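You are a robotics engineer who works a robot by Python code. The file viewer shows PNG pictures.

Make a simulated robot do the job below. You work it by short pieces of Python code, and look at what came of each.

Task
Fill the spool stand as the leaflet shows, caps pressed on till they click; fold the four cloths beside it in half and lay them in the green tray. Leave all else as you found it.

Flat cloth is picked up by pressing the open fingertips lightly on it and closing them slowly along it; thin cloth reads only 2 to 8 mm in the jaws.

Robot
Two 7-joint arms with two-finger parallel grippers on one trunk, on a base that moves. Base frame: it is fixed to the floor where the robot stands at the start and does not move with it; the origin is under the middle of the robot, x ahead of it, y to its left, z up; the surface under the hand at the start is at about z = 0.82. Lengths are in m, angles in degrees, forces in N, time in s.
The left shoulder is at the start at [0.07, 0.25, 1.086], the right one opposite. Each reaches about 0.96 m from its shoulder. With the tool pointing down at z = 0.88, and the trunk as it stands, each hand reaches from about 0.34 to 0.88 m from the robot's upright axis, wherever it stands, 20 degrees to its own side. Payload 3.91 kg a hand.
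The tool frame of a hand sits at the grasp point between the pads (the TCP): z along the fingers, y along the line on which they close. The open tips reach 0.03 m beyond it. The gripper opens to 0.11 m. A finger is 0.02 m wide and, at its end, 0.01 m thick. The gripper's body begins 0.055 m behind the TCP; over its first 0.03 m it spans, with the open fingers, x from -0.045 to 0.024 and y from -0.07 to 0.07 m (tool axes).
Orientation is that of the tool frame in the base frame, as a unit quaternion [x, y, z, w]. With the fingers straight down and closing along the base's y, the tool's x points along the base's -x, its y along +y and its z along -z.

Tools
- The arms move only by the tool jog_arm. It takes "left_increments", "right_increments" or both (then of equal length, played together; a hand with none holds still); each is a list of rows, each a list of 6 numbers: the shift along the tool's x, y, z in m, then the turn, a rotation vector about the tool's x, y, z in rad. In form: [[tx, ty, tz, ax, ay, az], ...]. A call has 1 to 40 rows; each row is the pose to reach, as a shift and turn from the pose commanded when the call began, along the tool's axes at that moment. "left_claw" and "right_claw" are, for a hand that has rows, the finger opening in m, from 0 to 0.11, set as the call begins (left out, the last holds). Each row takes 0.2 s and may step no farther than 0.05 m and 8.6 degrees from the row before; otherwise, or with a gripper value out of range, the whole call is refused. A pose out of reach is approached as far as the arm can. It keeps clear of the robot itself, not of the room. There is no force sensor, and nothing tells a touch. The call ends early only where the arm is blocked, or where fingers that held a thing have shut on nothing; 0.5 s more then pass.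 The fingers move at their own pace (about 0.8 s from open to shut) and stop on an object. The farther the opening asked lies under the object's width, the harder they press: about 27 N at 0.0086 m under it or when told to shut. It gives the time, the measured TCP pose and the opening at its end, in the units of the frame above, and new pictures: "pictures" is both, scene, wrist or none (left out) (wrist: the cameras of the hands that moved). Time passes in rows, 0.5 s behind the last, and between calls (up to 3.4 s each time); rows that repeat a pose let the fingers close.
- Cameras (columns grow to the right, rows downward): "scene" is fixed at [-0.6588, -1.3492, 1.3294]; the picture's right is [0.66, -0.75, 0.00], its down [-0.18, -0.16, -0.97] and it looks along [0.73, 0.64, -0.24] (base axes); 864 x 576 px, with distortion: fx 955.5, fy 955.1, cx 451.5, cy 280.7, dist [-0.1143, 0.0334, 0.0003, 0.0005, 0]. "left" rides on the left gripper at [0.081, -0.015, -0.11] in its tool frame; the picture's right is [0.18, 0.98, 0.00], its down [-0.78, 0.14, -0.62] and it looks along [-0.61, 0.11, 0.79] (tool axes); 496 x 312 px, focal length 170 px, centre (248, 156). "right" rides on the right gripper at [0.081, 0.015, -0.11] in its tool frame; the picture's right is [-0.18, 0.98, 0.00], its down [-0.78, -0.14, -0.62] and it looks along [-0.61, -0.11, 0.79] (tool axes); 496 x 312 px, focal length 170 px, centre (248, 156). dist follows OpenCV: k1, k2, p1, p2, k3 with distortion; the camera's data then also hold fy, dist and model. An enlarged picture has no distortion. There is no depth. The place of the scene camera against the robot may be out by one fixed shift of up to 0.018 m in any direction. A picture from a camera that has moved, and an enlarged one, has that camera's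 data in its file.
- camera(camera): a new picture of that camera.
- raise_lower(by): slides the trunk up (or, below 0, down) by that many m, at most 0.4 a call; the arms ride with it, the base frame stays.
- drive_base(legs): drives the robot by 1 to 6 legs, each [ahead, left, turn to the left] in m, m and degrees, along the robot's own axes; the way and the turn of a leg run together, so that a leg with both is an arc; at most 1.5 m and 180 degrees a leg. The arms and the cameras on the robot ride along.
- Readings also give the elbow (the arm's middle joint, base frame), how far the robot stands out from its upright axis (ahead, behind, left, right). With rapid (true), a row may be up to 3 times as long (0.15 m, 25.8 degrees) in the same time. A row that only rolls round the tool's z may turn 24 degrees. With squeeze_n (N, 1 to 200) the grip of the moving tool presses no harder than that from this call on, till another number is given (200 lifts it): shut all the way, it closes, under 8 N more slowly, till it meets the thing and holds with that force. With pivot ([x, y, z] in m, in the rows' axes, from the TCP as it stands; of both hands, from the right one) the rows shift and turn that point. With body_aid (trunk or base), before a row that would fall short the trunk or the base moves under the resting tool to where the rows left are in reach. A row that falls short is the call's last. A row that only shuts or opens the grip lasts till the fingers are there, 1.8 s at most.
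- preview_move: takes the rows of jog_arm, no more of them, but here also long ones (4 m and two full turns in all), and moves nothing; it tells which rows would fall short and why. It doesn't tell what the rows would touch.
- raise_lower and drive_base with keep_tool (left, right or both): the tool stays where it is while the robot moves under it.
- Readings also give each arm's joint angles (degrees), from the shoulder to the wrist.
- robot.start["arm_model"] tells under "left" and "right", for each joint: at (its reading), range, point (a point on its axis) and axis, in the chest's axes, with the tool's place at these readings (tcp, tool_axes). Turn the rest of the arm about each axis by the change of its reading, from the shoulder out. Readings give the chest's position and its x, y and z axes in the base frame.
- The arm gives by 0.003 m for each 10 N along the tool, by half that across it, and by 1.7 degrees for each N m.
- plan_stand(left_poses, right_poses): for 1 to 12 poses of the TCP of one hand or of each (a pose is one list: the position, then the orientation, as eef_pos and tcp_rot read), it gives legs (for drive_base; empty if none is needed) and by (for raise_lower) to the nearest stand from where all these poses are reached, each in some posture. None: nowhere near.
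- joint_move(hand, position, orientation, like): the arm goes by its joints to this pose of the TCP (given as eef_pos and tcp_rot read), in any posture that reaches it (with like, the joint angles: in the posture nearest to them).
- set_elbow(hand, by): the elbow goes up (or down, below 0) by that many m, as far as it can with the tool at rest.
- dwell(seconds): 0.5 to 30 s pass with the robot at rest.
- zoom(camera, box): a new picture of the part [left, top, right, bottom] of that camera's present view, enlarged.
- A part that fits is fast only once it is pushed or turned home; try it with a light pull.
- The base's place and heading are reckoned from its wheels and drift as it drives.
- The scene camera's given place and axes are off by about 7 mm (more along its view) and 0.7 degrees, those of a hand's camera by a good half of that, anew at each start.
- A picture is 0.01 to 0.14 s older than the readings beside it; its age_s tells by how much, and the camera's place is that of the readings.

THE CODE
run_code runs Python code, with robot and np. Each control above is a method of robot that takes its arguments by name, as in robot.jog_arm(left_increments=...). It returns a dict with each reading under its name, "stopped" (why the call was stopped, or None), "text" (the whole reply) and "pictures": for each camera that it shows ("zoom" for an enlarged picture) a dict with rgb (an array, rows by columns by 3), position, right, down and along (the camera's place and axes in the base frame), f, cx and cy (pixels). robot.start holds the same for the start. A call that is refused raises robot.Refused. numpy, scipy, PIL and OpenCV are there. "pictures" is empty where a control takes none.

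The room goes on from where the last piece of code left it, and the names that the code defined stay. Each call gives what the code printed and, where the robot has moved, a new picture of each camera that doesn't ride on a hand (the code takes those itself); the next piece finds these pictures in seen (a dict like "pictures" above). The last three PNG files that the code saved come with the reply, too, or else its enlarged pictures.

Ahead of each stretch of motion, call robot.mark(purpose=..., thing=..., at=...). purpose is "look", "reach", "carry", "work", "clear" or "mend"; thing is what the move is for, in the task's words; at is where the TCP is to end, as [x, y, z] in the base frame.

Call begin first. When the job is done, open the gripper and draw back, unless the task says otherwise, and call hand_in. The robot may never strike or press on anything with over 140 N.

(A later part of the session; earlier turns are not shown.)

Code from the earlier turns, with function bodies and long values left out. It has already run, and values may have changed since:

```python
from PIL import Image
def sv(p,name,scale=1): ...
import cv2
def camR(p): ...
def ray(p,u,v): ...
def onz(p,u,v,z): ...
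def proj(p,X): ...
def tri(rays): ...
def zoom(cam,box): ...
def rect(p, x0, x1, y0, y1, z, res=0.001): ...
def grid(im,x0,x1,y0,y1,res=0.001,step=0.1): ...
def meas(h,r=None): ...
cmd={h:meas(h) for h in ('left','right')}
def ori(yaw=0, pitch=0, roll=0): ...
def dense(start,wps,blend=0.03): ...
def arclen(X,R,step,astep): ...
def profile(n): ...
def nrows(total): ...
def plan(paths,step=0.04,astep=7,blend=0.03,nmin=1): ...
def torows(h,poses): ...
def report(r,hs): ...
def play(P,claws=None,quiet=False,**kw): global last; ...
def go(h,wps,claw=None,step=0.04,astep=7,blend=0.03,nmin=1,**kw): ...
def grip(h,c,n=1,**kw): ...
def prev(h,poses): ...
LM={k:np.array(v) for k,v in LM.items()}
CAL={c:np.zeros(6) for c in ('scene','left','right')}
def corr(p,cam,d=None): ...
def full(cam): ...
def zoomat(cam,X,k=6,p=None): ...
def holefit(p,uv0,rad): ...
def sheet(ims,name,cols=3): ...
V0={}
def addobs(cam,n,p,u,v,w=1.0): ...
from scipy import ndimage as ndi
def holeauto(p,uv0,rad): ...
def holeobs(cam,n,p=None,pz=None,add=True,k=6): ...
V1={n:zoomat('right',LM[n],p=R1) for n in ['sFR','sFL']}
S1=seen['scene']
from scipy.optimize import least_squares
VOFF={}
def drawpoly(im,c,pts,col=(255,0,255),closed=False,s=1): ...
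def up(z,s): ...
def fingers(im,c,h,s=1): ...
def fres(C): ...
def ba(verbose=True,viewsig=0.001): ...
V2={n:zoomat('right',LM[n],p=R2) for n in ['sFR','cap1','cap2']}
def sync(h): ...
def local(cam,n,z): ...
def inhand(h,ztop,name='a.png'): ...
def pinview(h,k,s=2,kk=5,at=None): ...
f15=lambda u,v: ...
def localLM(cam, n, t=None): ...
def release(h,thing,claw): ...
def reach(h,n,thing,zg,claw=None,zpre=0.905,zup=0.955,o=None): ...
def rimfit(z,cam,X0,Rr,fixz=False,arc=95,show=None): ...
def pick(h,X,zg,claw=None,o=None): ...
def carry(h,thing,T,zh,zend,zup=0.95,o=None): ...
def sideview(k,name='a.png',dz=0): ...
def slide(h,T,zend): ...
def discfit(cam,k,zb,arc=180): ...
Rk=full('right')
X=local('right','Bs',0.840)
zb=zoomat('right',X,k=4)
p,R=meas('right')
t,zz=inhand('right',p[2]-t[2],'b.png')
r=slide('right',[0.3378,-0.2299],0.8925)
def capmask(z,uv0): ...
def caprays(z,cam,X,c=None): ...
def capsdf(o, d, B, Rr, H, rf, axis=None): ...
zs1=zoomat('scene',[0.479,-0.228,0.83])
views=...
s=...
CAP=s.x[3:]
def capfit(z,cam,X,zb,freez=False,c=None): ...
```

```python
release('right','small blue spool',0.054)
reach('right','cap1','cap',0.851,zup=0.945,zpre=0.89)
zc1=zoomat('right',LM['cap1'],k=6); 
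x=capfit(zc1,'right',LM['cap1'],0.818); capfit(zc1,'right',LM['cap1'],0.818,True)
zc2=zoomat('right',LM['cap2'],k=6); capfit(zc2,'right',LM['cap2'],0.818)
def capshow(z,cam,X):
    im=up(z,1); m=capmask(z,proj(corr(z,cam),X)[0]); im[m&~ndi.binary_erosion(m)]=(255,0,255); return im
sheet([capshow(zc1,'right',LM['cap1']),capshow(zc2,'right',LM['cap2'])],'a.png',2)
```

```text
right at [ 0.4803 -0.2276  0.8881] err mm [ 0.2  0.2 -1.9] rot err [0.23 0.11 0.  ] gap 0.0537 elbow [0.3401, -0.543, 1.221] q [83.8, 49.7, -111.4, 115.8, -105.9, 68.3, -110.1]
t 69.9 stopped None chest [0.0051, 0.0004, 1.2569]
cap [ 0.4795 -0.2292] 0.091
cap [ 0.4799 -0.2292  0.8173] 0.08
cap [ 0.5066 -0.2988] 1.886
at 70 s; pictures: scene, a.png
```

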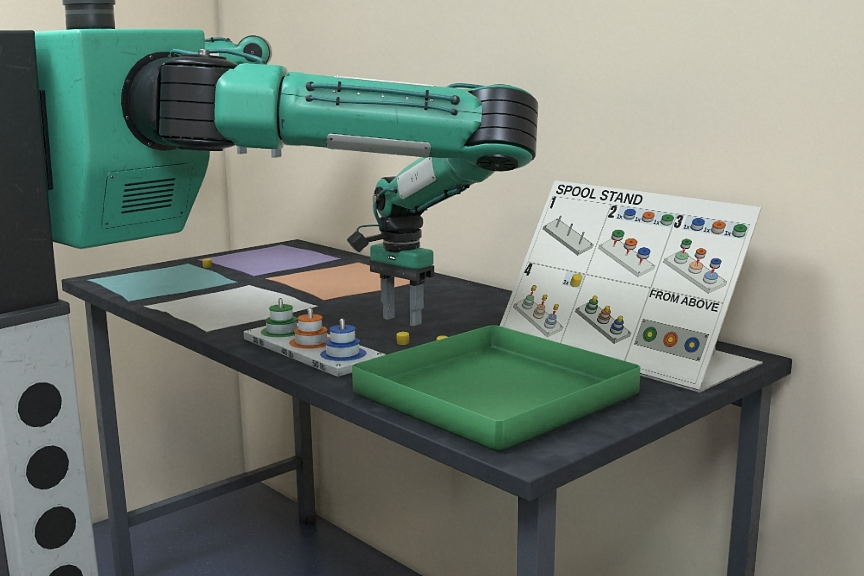

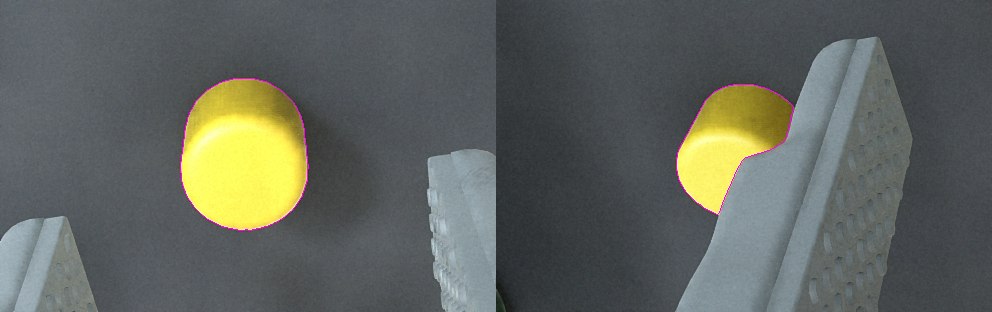

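```python
pick('right',[0.4796,-0.2293],0.8525,claw=0.042)
def caphand(h,zt,name='b.png'):
    p,R=meas(h); X=p+R.apply([0,0,zt-0.009])
    z=zoomat(h,X,k=6); x=capfit(z,h,X,p[2]-zt)
    Image.fromarray(cv2.resize(capshow(z,h,X),None,fx=2,fy=2)).save(name)
    t=R.inv().apply(np.array([x[0],x[1],p[2]-zt])-p); print('cap foot in tool',t); return t
zt=meas('right')[0][2]-0.8177
t=caphand('right',zt)
carry('right','cap',[0.3455+t[0]+0.0003,-0.1401],0.8942+zt+0.007,0.8785+zt,zup=0.955)
discfit('right','O',0.8342,95)
sideview('O')
t=caphand('right',zt); print(cmd['right'][0])
```

```text
right at [ 0.4785 -0.2292  0.8512] err mm [-1.1  0.1 -1.3] rot err [0.23 0.11 0.  ] gap 0.0207 elbow [0.3419, -0.5381, 1.2021] q [80.0, 48.7, -112.5, 113.1, -109.3, 65.4, -110.0]
t 71.4 stopped None chest [0.0048, 0.0004, 1.2571]
cap [ 0.4794 -0.2293] 0.505
cap foot in tool [-0.001  -0.0002  0.0335]
right at [ 0.3444 -0.1397  0.9334] err mm [-0.4  0.4 -1.3] rot err [ 0.23  0.   -0.11] gap 0.0207 elbow [0.3819, -0.4981, 1.2149] q [83.7, 41.0, -110.6, 137.2, -112.0, 76.9, -80.3]
t 73.6 stopped None chest [0.0047, 0.0006, 1.2559]
disc O 90 [ 0.3456 -0.14    0.038 ] 0.038
cap [ 0.3457 -0.1396] 0.566
cap foot in tool [-0.0013 -0.0001  0.0335]
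[ 0.3448 -0.1401  0.9347]
at 74 s; pictures: scene, a.png, b.png
```

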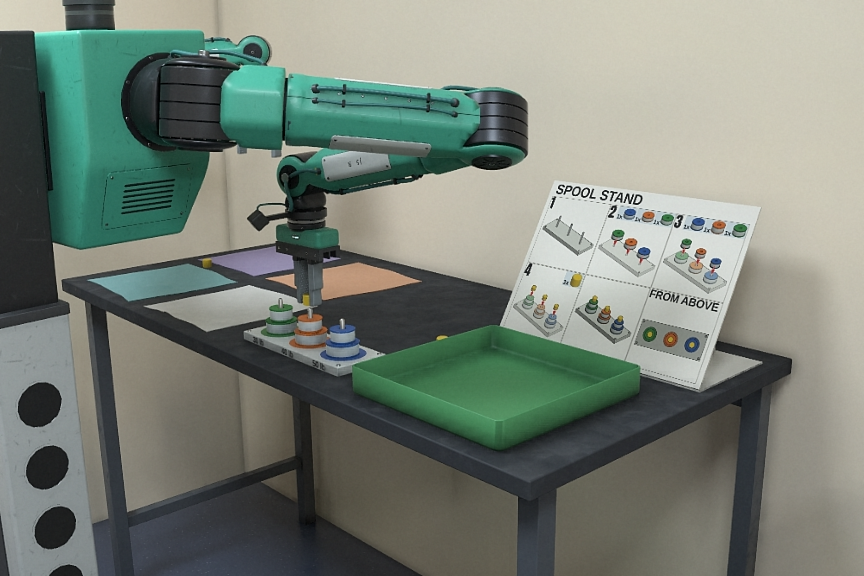

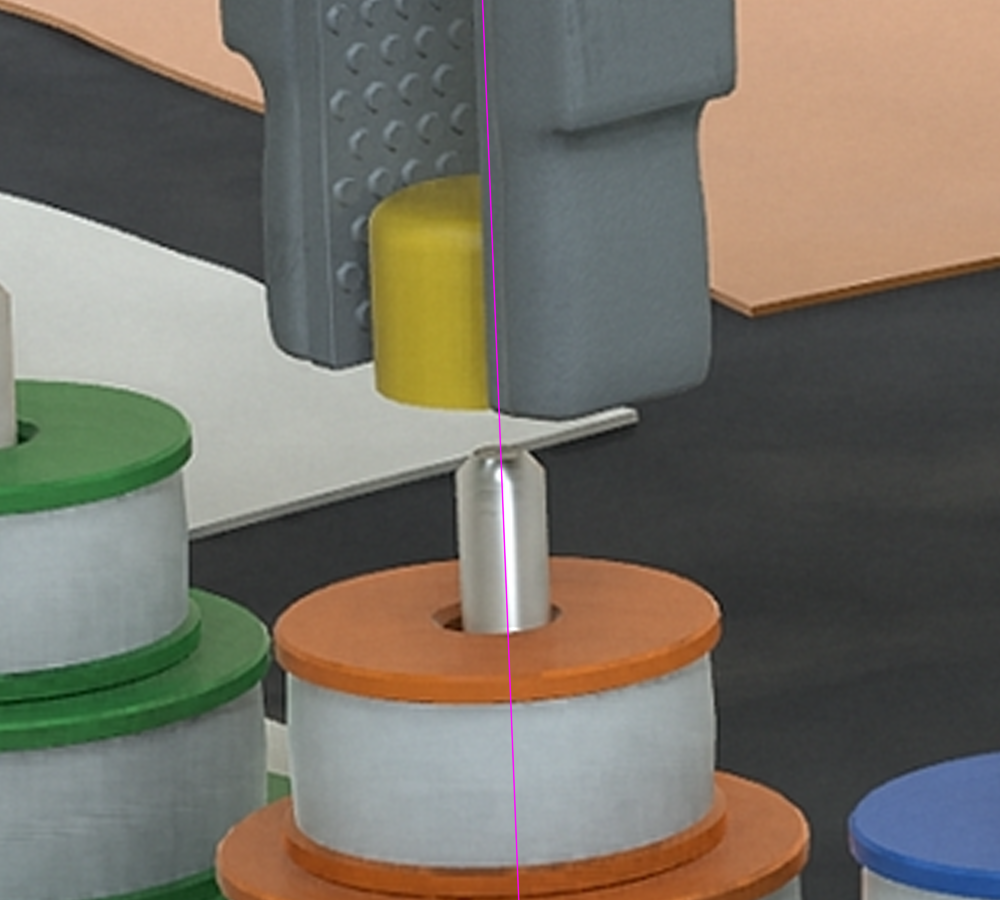

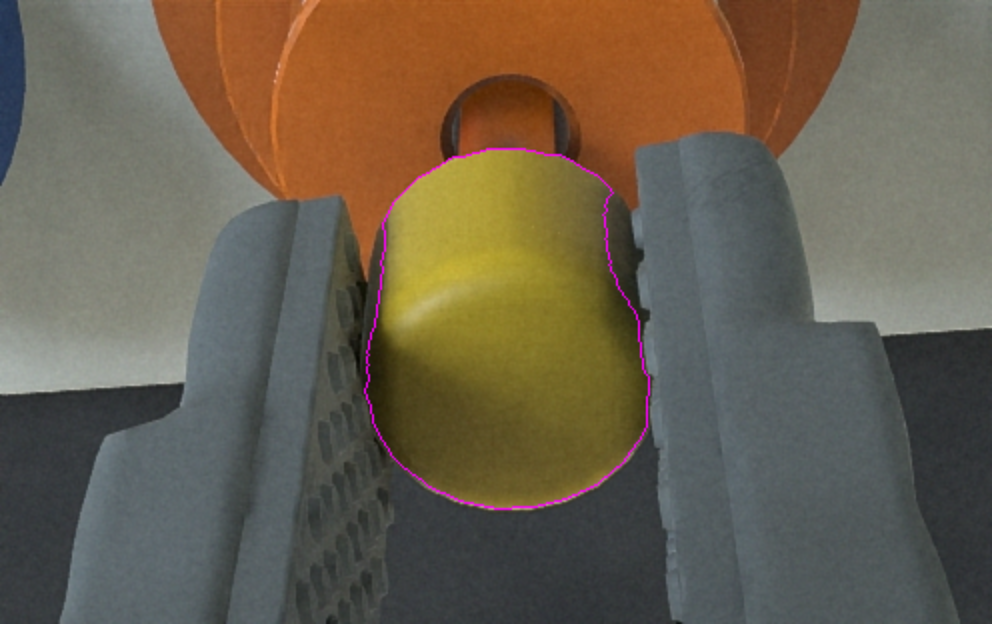

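```python
robot.mark(purpose='work',thing='cap',at=[0.3448,-0.1405,0.912])
def vert(h,T,zs,**kw):
    R=cmd[h][1]; return play({h:[(np.array([T[0],T[1],z]),R) for z in zs]},**kw)
T=[0.3448,-0.1405]
r=vert('right',T,[0.932,0.9295,0.927,0.9245,0.922,0.9195,0.917,0.915,0.9135])
sideview('O'); t=caphand('right',zt)
```

```text
right at [ 0.3446 -0.1399  0.9154] err mm [-0.2  0.6  1.9] rot err [ 0.23 -0.11 -0.11] gap 0.0207 elbow [0.3812, -0.497, 1.203] q [81.7, 40.7, -111.9, 135.8, -114.9, 76.0, -80.4]
t 75.5 stopped None chest [0.0043, 0.0006, 1.2561]
cap [ 0.3458 -0.1402] 0.554
cap foot in tool [-0.0011 -0.0004  0.0335]
at 76 s; pictures: scene, a.png, b.png
```

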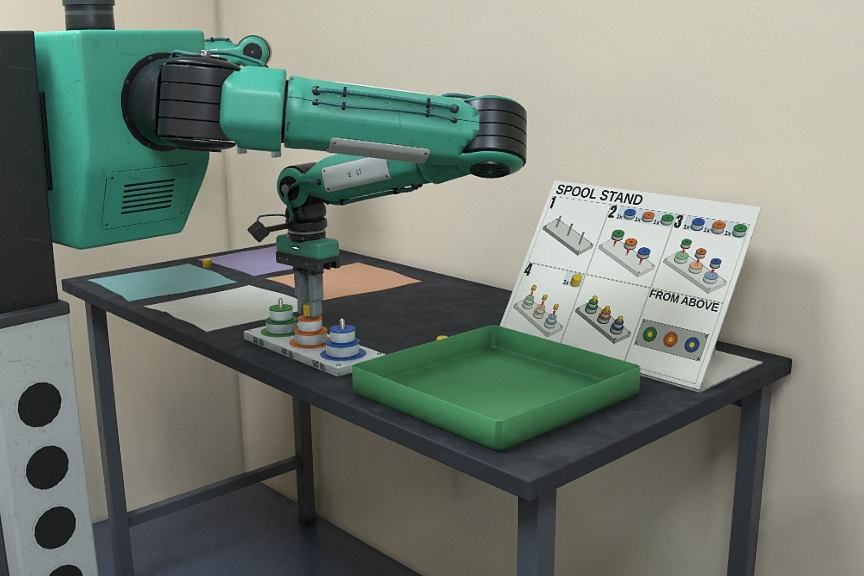

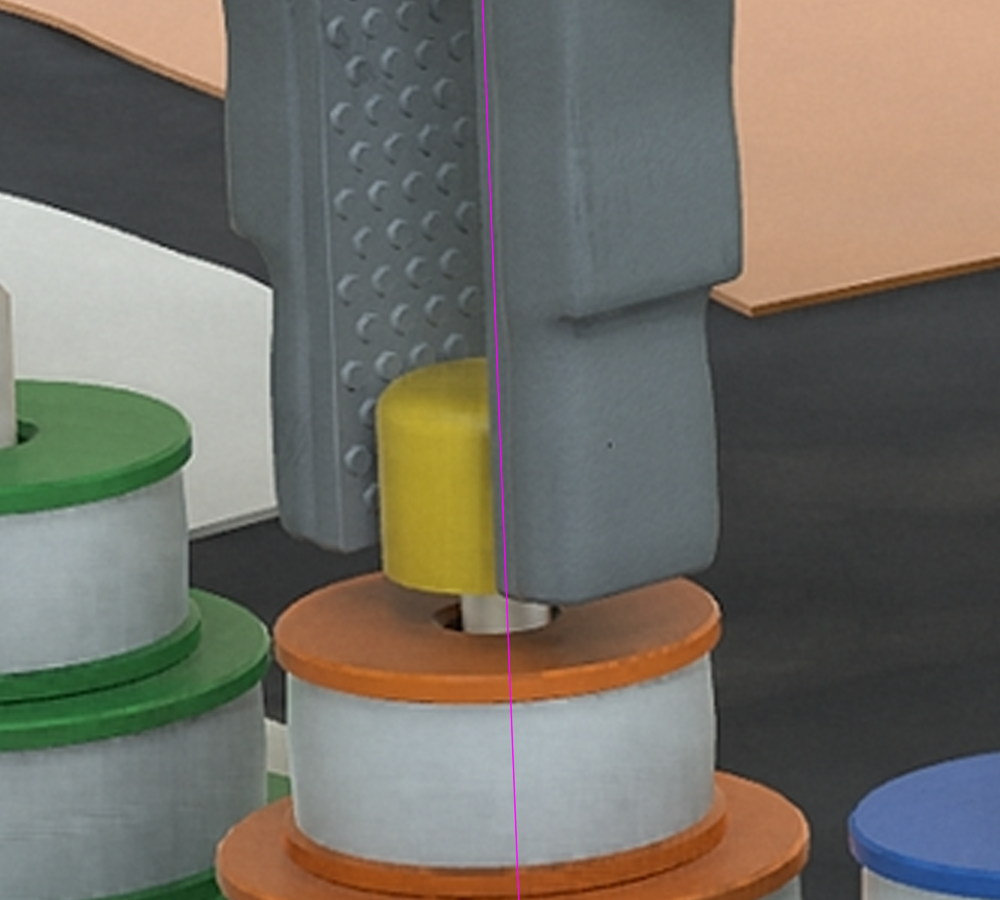

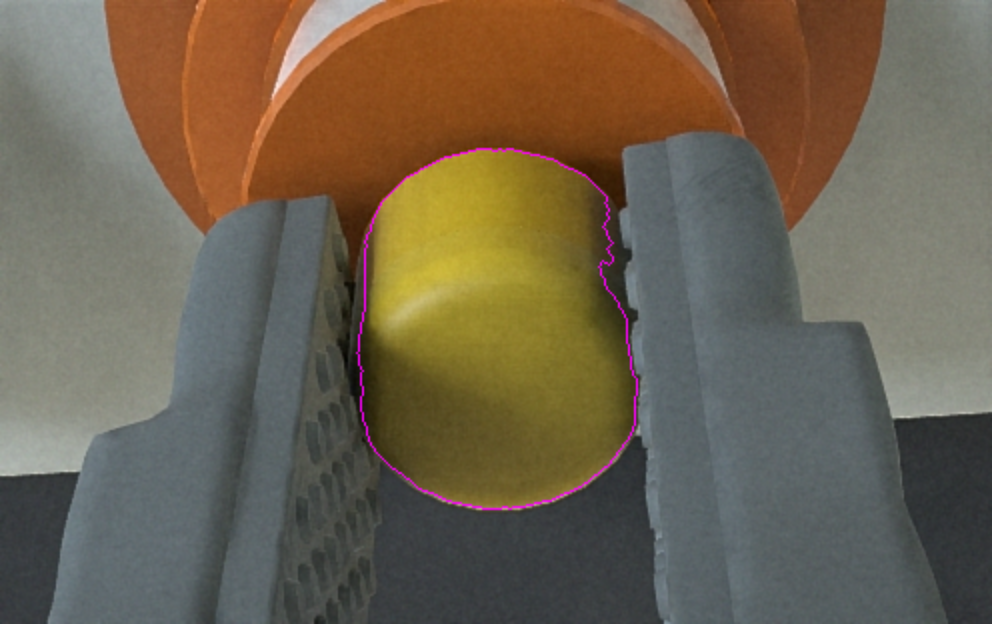

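```python
r=vert('right',T,[0.912,0.9105,0.909])
sideview('O'); t=caphand('right',zt)
```

```text
right at [ 0.3448 -0.1402  0.9144] err mm [0.  0.3 5.4] rot err [ 0.23 -0.11 -0.11] gap 0.0207 elbow [0.3812, -0.497, 1.203] q [81.5, 40.6, -111.9, 135.6, -114.9, 76.0, -80.6]
t 76.3 stopped None chest [0.0037, 0.0005, 1.2561]
cap [ 0.346  -0.1402] 0.566
cap foot in tool [-0.0012 -0.0001  0.0335]
at 76 s; pictures: scene, a.png, b.png
```

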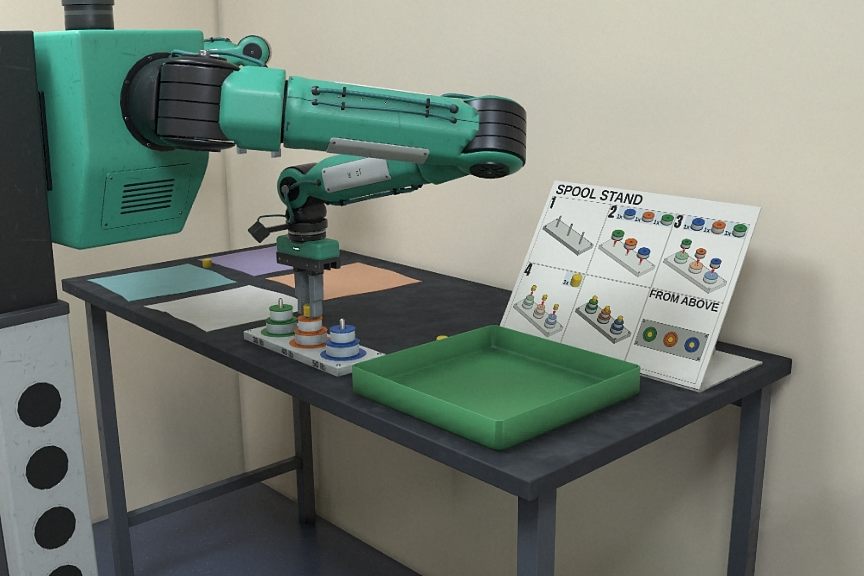

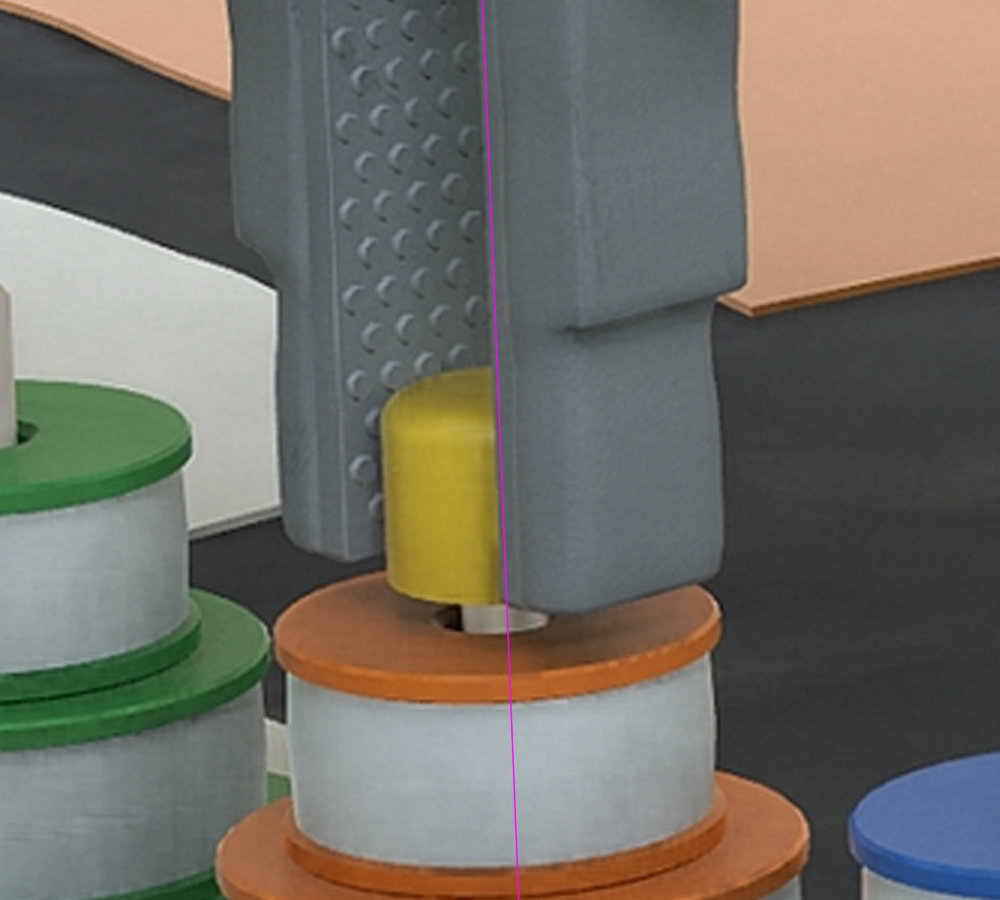

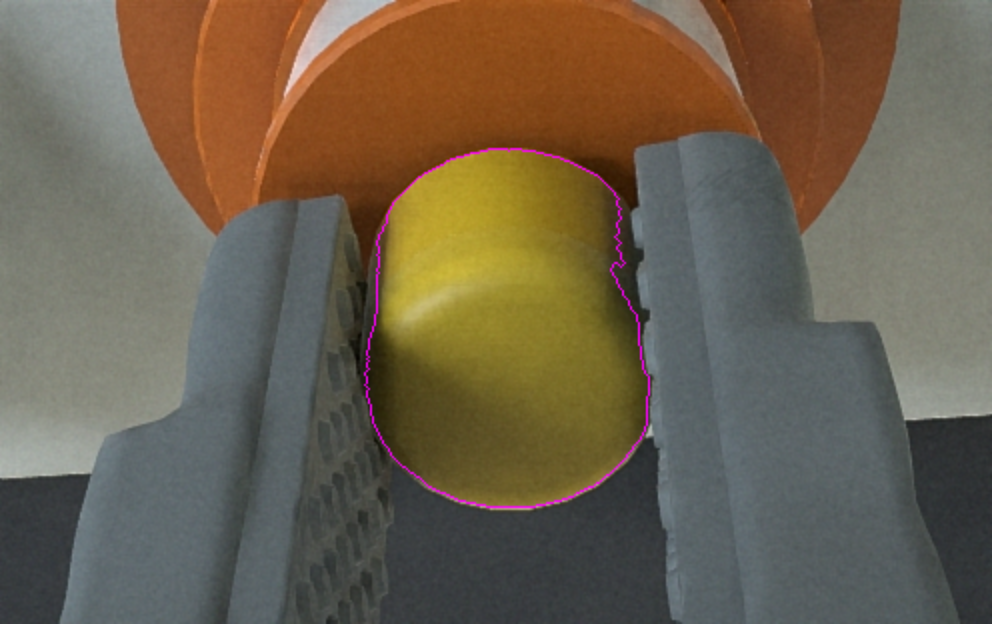

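```python
r=vert('right',T,[0.907,0.905])
sideview('O'); t=caphand('right',zt)
```

```text
right at [ 0.3448 -0.1402  0.9143] err mm [0.  0.3 9.3] rot err [ 0.11 -0.23  0.  ] gap 0.0207 elbow [0.3809, -0.4959, 1.202] q [81.5, 40.6, -111.9, 135.6, -115.1, 76.1, -80.6]
t 77.0 stopped None chest [0.0028, 0.0006, 1.2561]
cap [ 0.3461 -0.1403] 0.546
cap foot in tool [-0.0012 -0.0001  0.0335]
at 77 s; pictures: scene, a.png, b.png
```

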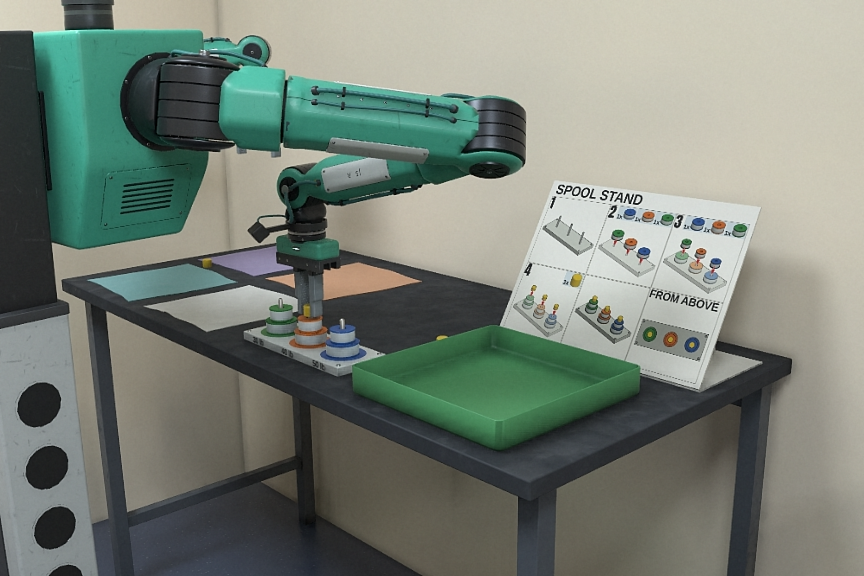

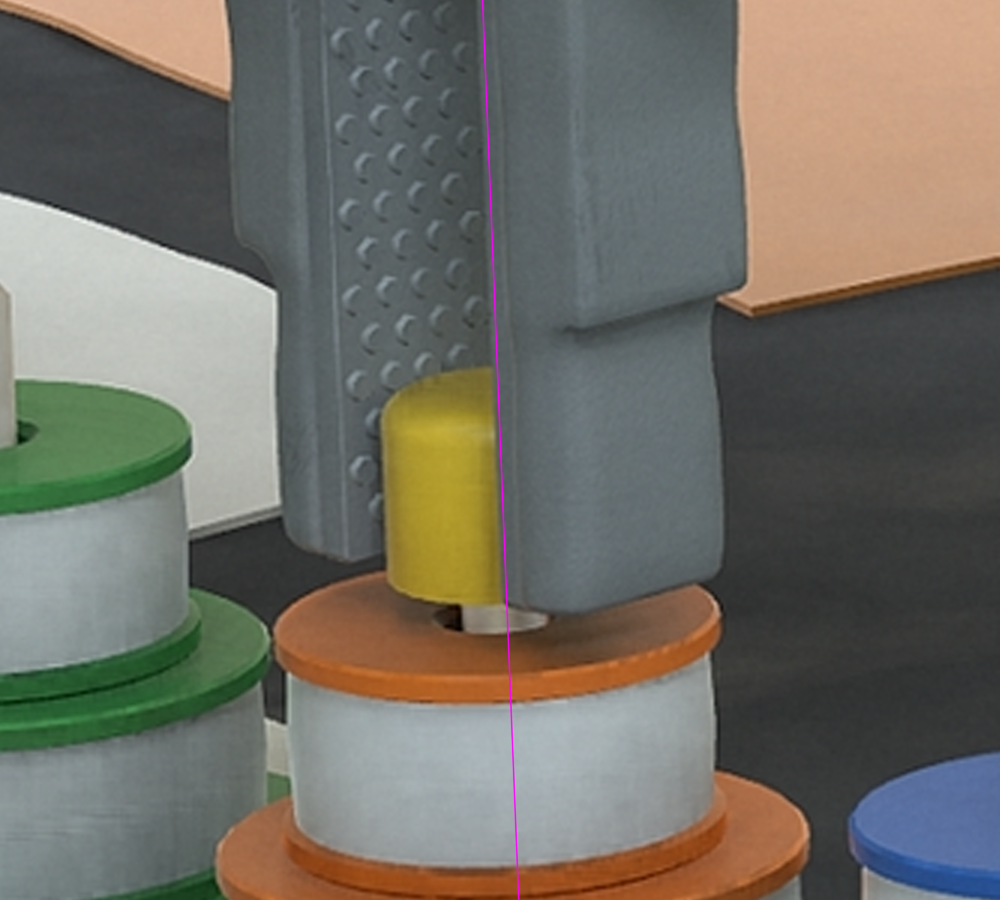

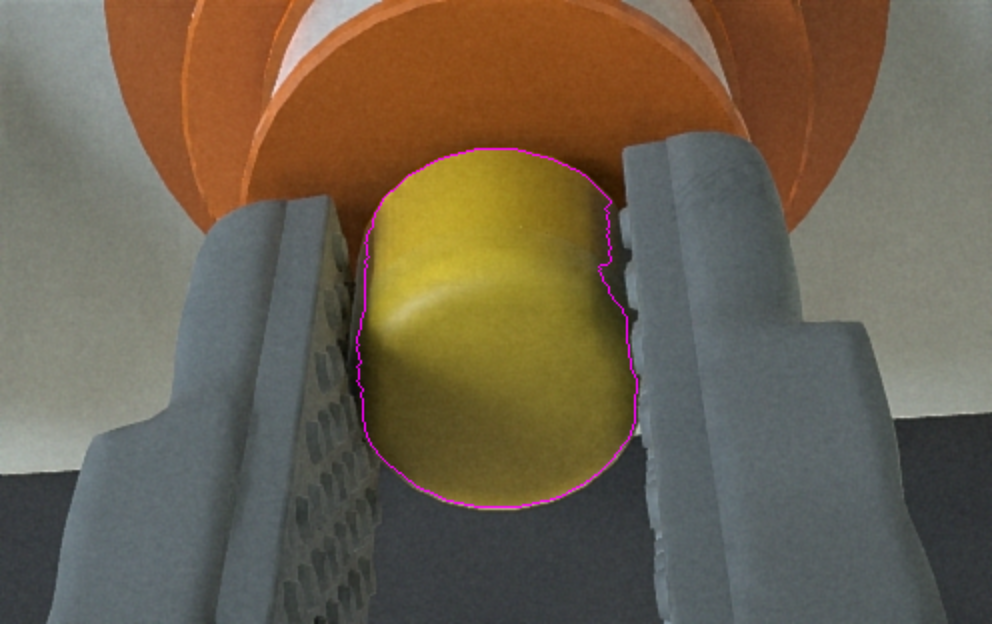

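```python
r=vert('right',T,[0.910,0.915,0.9178])
sideview('O')
```

```text
right at [ 0.3449 -0.1402  0.9143] err mm [ 0.1  0.3 -3.5] rot err [ 0.   -0.11 -0.11] gap 0.0207 elbow [0.3809, -0.4959, 1.202] q [81.5, 40.6, -111.8, 135.8, -114.9, 76.3, -80.4]
t 77.8 stopped None chest [0.005, 0.0006, 1.2554]
at 78 s; pictures: scene, a.png
```

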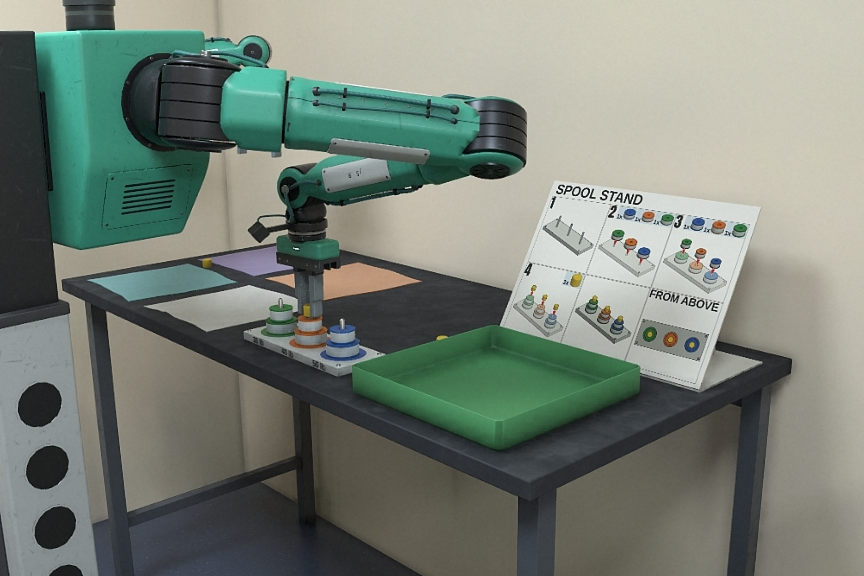

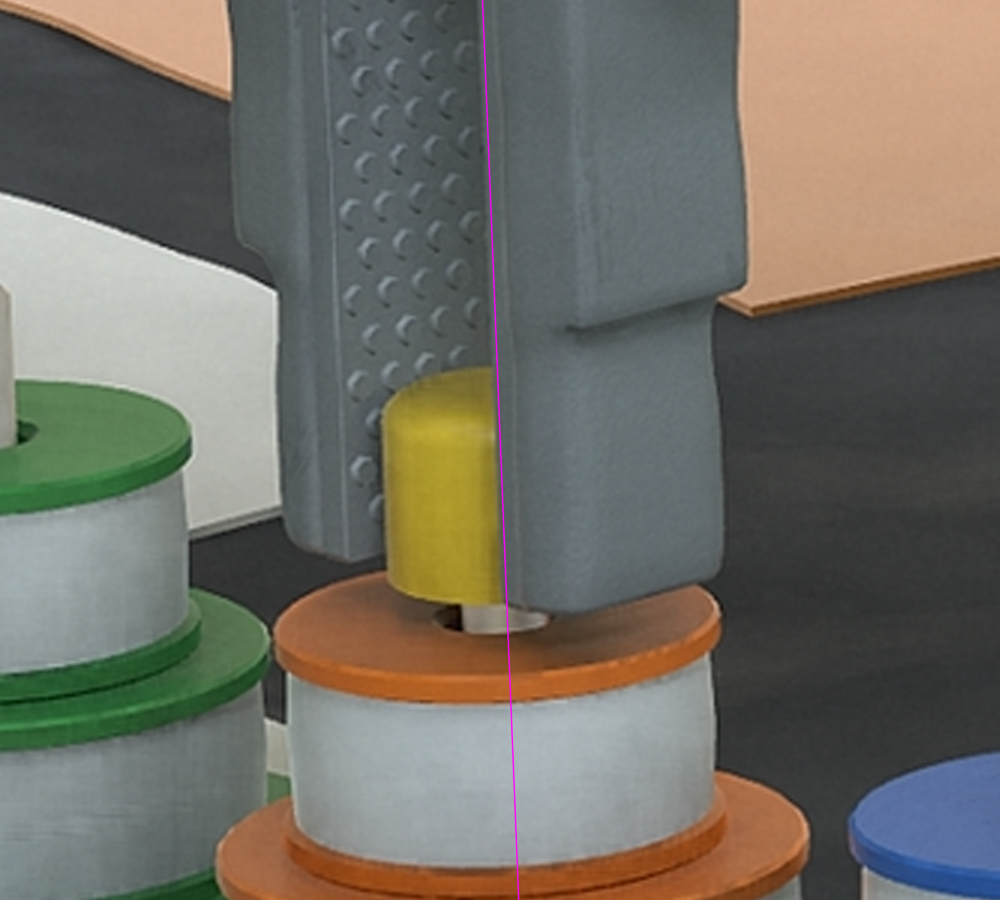

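```python
release('right','cap',0.044)
LM['cap2']=np.array([0.506,-0.2995,0.828])
reach('right','cap2','cap',0.851,zup=0.958,zpre=0.895)
zc2=zoomat('right',LM['cap2'],k=6); 
x=capfit(zc2,'right',LM['cap2'],0.8177); capfit(zc2,'right',LM['cap2'],0.818,True)
sheet([capshow(zc2,'right',LM['cap2']),up(full('right'),1)],'a.png',2)
```

```text
right at [ 0.5052 -0.3002  0.8929] err mm [-0.8 -0.7 -2.1] rot err [ 0.11  0.   -0.11] gap 0.0438 elbow [0.3012, -0.5761, 1.2309] q [85.8, 57.2, -111.8, 111.7, -102.3, 67.3, -122.5]
t 81.2 stopped None chest [0.0048, 0.0001, 1.2546]
cap [ 0.5064 -0.2988] 0.064
cap [ 0.5064 -0.2988  0.8178] 0.063
at 81 s; pictures: scene, a.png
```

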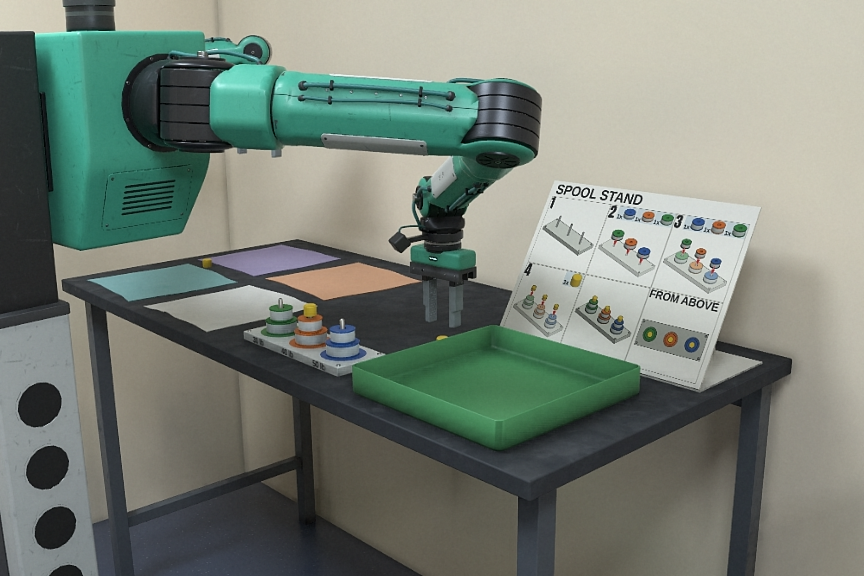

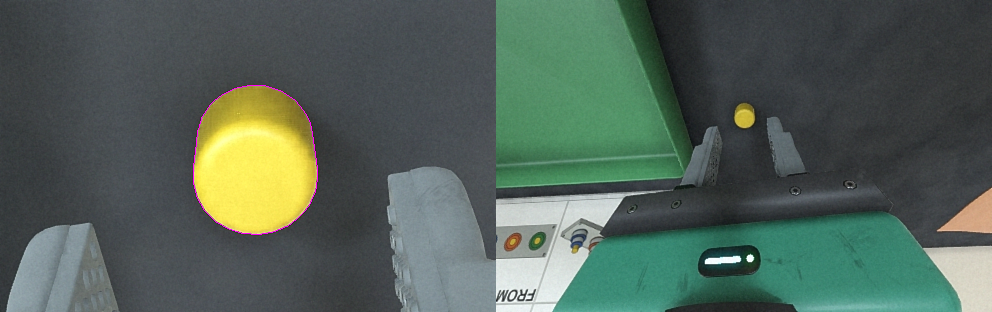

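```python
pick('right',[0.507,-0.2984],0.853)
zt=meas('right')[0][2]-0.8177
t=caphand('right',zt)
carry('right','cap',[0.3367+t[0]+0.0007,-0.2298],0.8942+zt+0.007,0.881+zt,zup=0.955)
discfit('right','B',0.8342,95)
sideview('B')
t=caphand('right',zt); print(cmd['right'][0])
```

```text
right at [ 0.5066 -0.2988  0.8516] err mm [-0.4 -0.4 -1.4] rot err [ 0.    0.11 -0.11] gap 0.0207 elbow [0.3099, -0.5679, 1.2108] q [81.6, 55.1, -112.6, 108.3, -105.2, 63.7, -122.2]
t 82.8 stopped None chest [0.0048, 0.0002, 1.2545]
cap [ 0.5073 -0.299 ] 0.39
cap foot in tool [-0.0008 -0.0002  0.0339]
right at [ 0.3359 -0.2295  0.9333] err mm [-0.7  0.3 -1.8] rot err [ 0.11  0.23 -0.11] gap 0.0207 elbow [0.291, -0.5831, 1.2299] q [85.2, 58.9, -114.2, 141.3, -114.3, 74.7, -93.6]
t 85.1 stopped None chest [0.0045, 0.0001, 1.2562]
disc B 90 [ 0.3367 -0.2301  0.038 ] 0.042
cap [ 0.3368 -0.2296] 0.599
cap foot in tool [-0.001  -0.0001  0.0339]
[ 0.3366 -0.2298  0.9351]
at 85 s; pictures: scene, a.png, b.png
```

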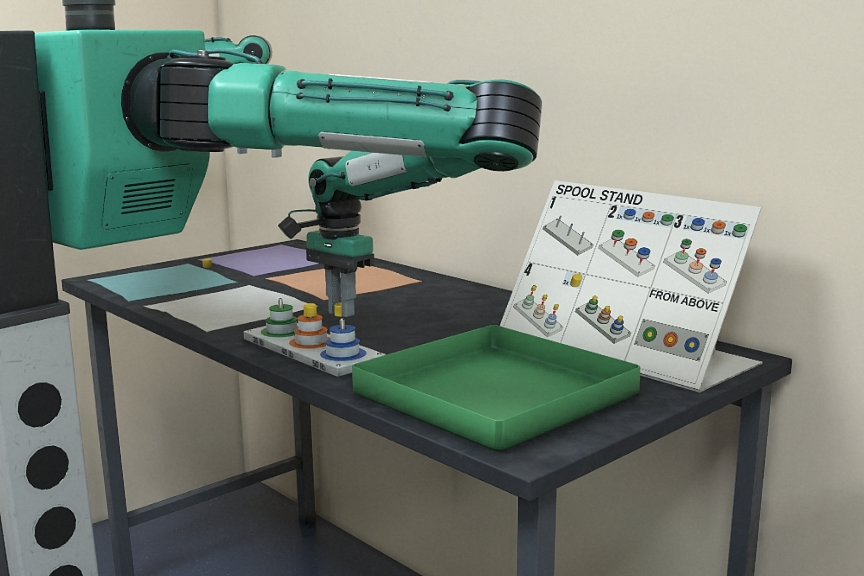

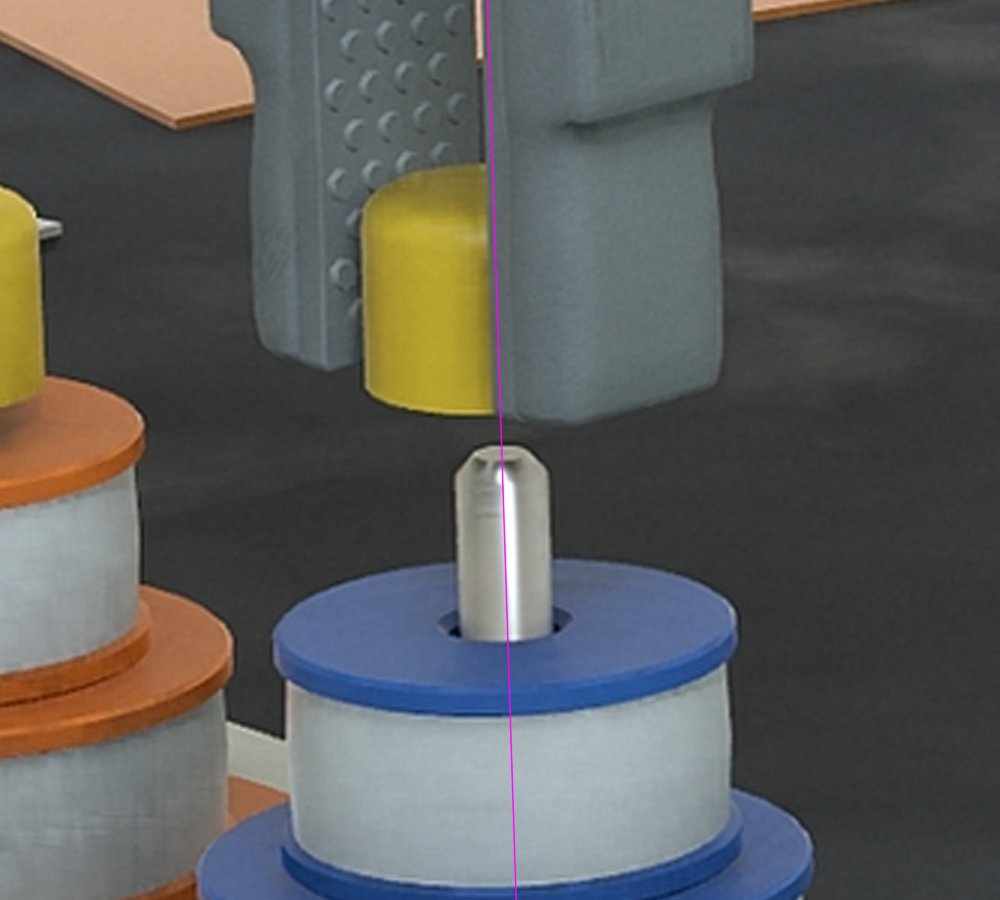

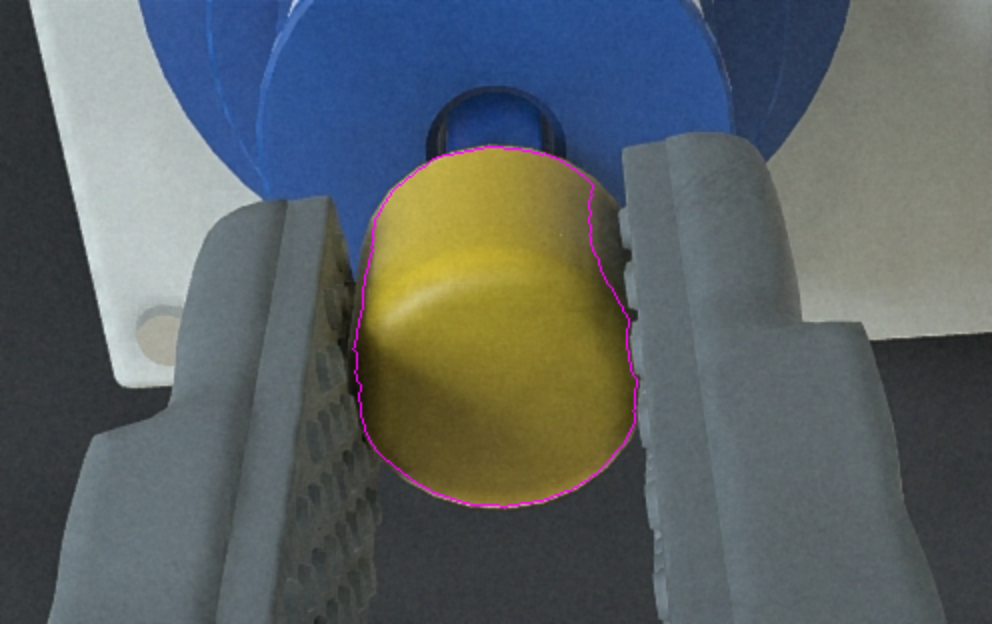

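```python
T=[0.3372,-0.2306]
robot.mark(purpose='work',thing='cap',at=[T[0],T[1],0.9147])
r=vert('right',T,[0.933,0.9305,0.928,0.925,0.922,0.919,0.916,0.913,0.910,0.9075])
zs=sideview('B','b.png')
if abs(meas('right')[0][2]-0.9147)<0.001:
    r=vert('right',T,[0.912,0.916,0.9185]); sideview('B')
```

```text
right at [ 0.3362 -0.2299  0.9146] err mm [-1.   0.7  7.1] rot err [-0.11  0.    0.  ] gap 0.0207 elbow [0.2932, -0.58, 1.2202] q [82.7, 58.2, -115.1, 139.6, -117.4, 73.5, -93.7]
t 87.3 stopped None chest [0.0026, 0.0007, 1.2566]
right at [ 0.3363 -0.2299  0.9145] err mm [-0.9  0.7 -4. ] rot err [0.   0.11 0.  ] gap 0.0207 elbow [0.2929, -0.581, 1.219] q [82.7, 58.3, -115.0, 139.8, -117.2, 73.6, -93.6]
t 88.1 stopped None chest [0.0045, 0.0004, 1.2558]
at 88 s; pictures: scene, b.png, a.png
```

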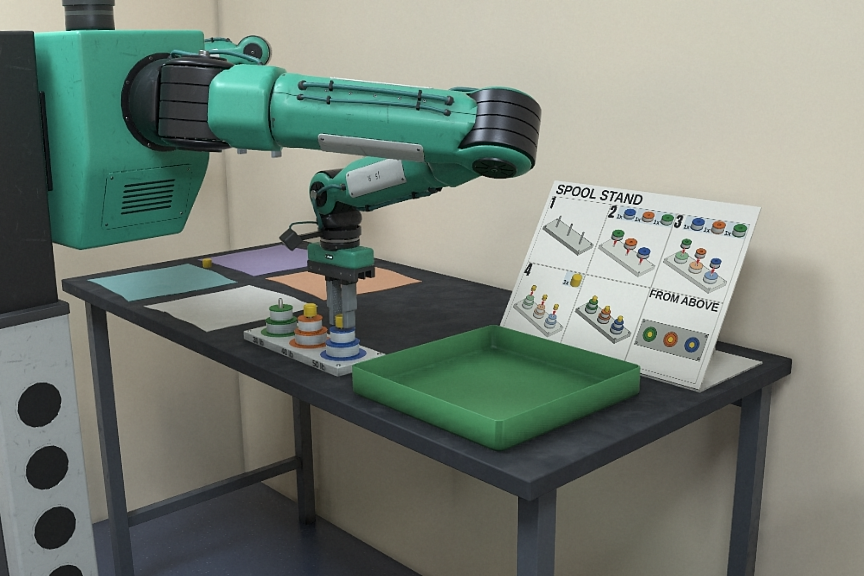

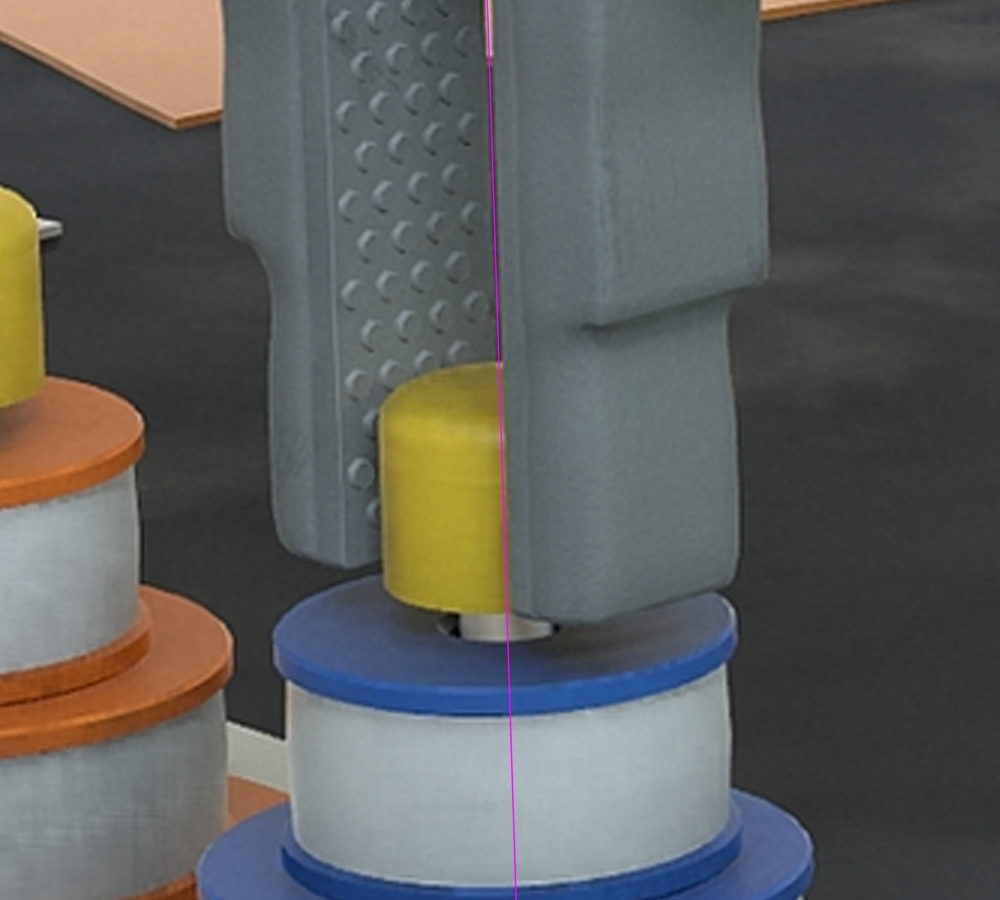

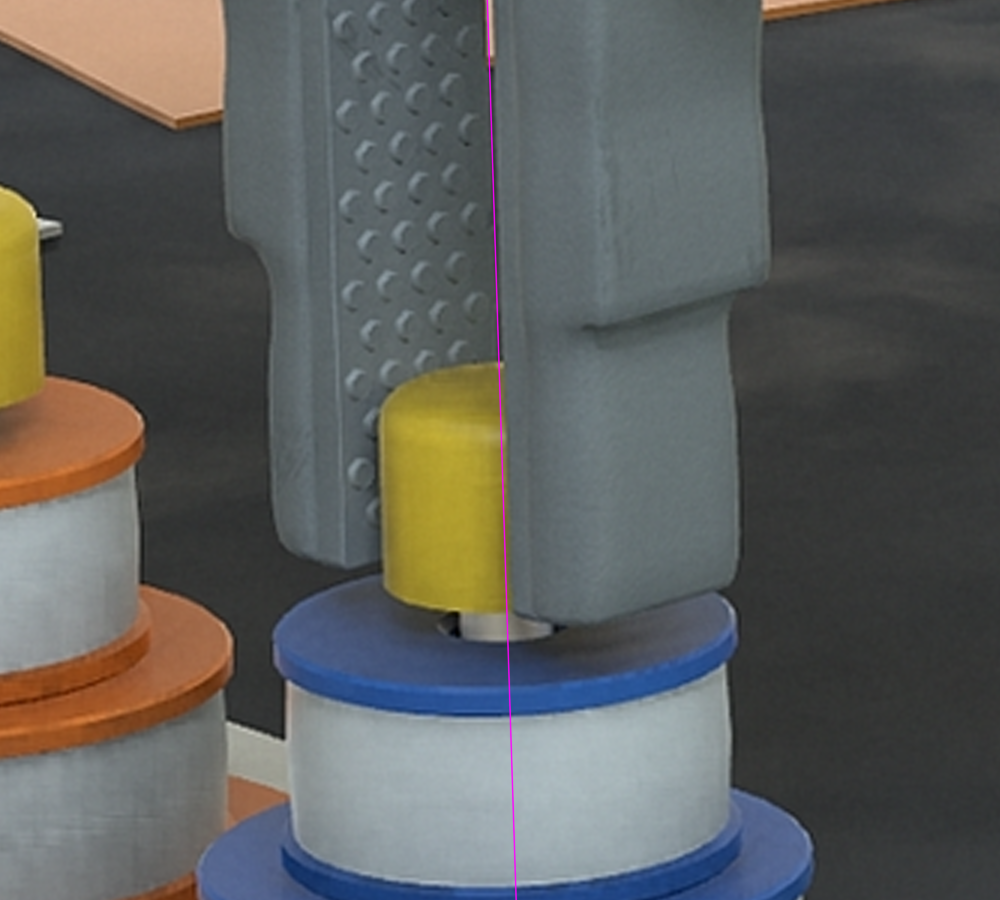

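```python
cS=corr(S1,'scene')
for n,uv in dict(corner=(243,483),backwall=(415,573),leftwall=(100,521)).items(): print(n,onz(cS,*uv,0))
for n,uv in dict(nearleft=(62.5,279),farleft=(297,238.5),nearright=(528,484),farright=(792,358)).items(): print(n,onz(cS,*uv,0.818))
for n,uv in dict(leg_nl=(122,576),leg_fl=(308,524)).items(): print(n,onz(cS,*uv,0))
sv(zoom('scene',[0,280,440,576]),'a.png')
```

```text
corner [0.9571 0.951  0.    ]
backwall [0.9268 0.1791 0.    ]
leftwall [0.5175 1.056  0.    ]
nearleft [0.3171 0.7057 0.818 ]
farleft [0.977  0.6545 0.818 ]
nearright [ 0.1728 -0.7307  0.818 ]
farright [ 0.8415 -0.787   0.818 ]
leg_nl [0.4016 0.7359 0.    ]
leg_fl [0.9176 0.5924 0.    ]
at 88 s; pictures: a.png
```

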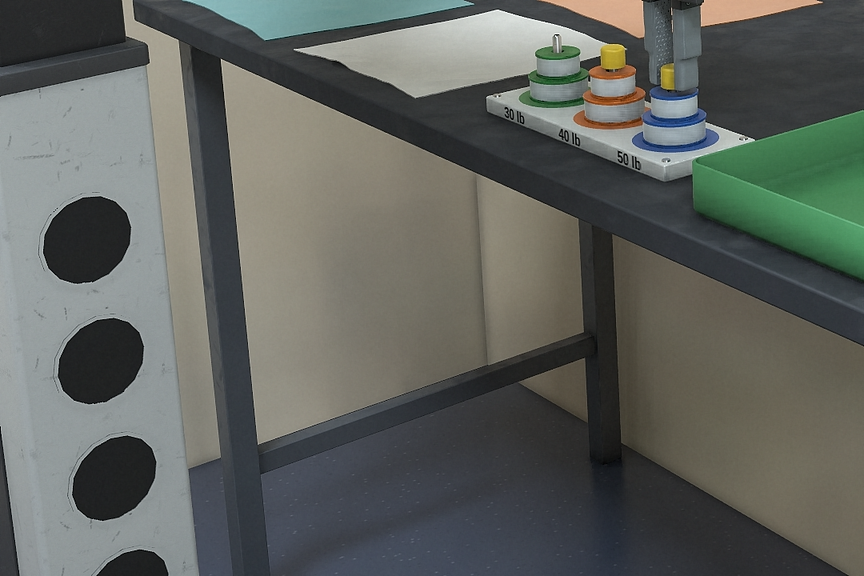

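```python
release('right','cap',0.05)
sync('left')
X=LM['cap3']; p=cmd['right'][0]
robot.mark(purpose='reach',thing='cap',at=[X[0],X[1],0.851])
P=plan({'right':[([p[0],p[1],0.965],ori(),0.02),([0.47,-0.22,1.0],ori())],'left':[([X[0],X[1],0.96],ori(),0.06),([X[0],X[1],0.895],ori())]})
r=play(P,{'left':0.044})
zc3=zoomat('left',LM['cap3'],k=6); 
x=capfit(zc3,'left',LM['cap3'],0.8177); capfit(zc3,'left',LM['cap3'],0.818,True)
L2=full('left')
sheet([capshow(zc3,'left',LM['cap3']),up(L2,1)],'a.png',2)
```

```text
right at [ 0.4691 -0.2202  0.9985] err mm [-0.9 -0.2 -1.5] rot err [0.34 0.   0.  ] gap 0.0495 elbow [0.3269, -0.5571, 1.2698] q [94.4, 52.8, -106.3, 123.4, -95.0, 77.4, -109.2]
left at [0.6124 0.5553 0.8961] err mm [-0.4  0.6  1.1] rot err [ 0.23 -0.23  0.  ] gap 0.0442 elbow [0.256, 0.5991, 1.1941] q [71.4, 63.6, -87.9, 73.8, 85.7, -73.3, 10.7]
t 91.8 stopped None chest [0.0043, 0.0009, 1.2557]
cap [0.6132 0.5547] 0.187
cap [0.612  0.5544 0.8203] 0.058
at 92 s; pictures: scene, a.png
```

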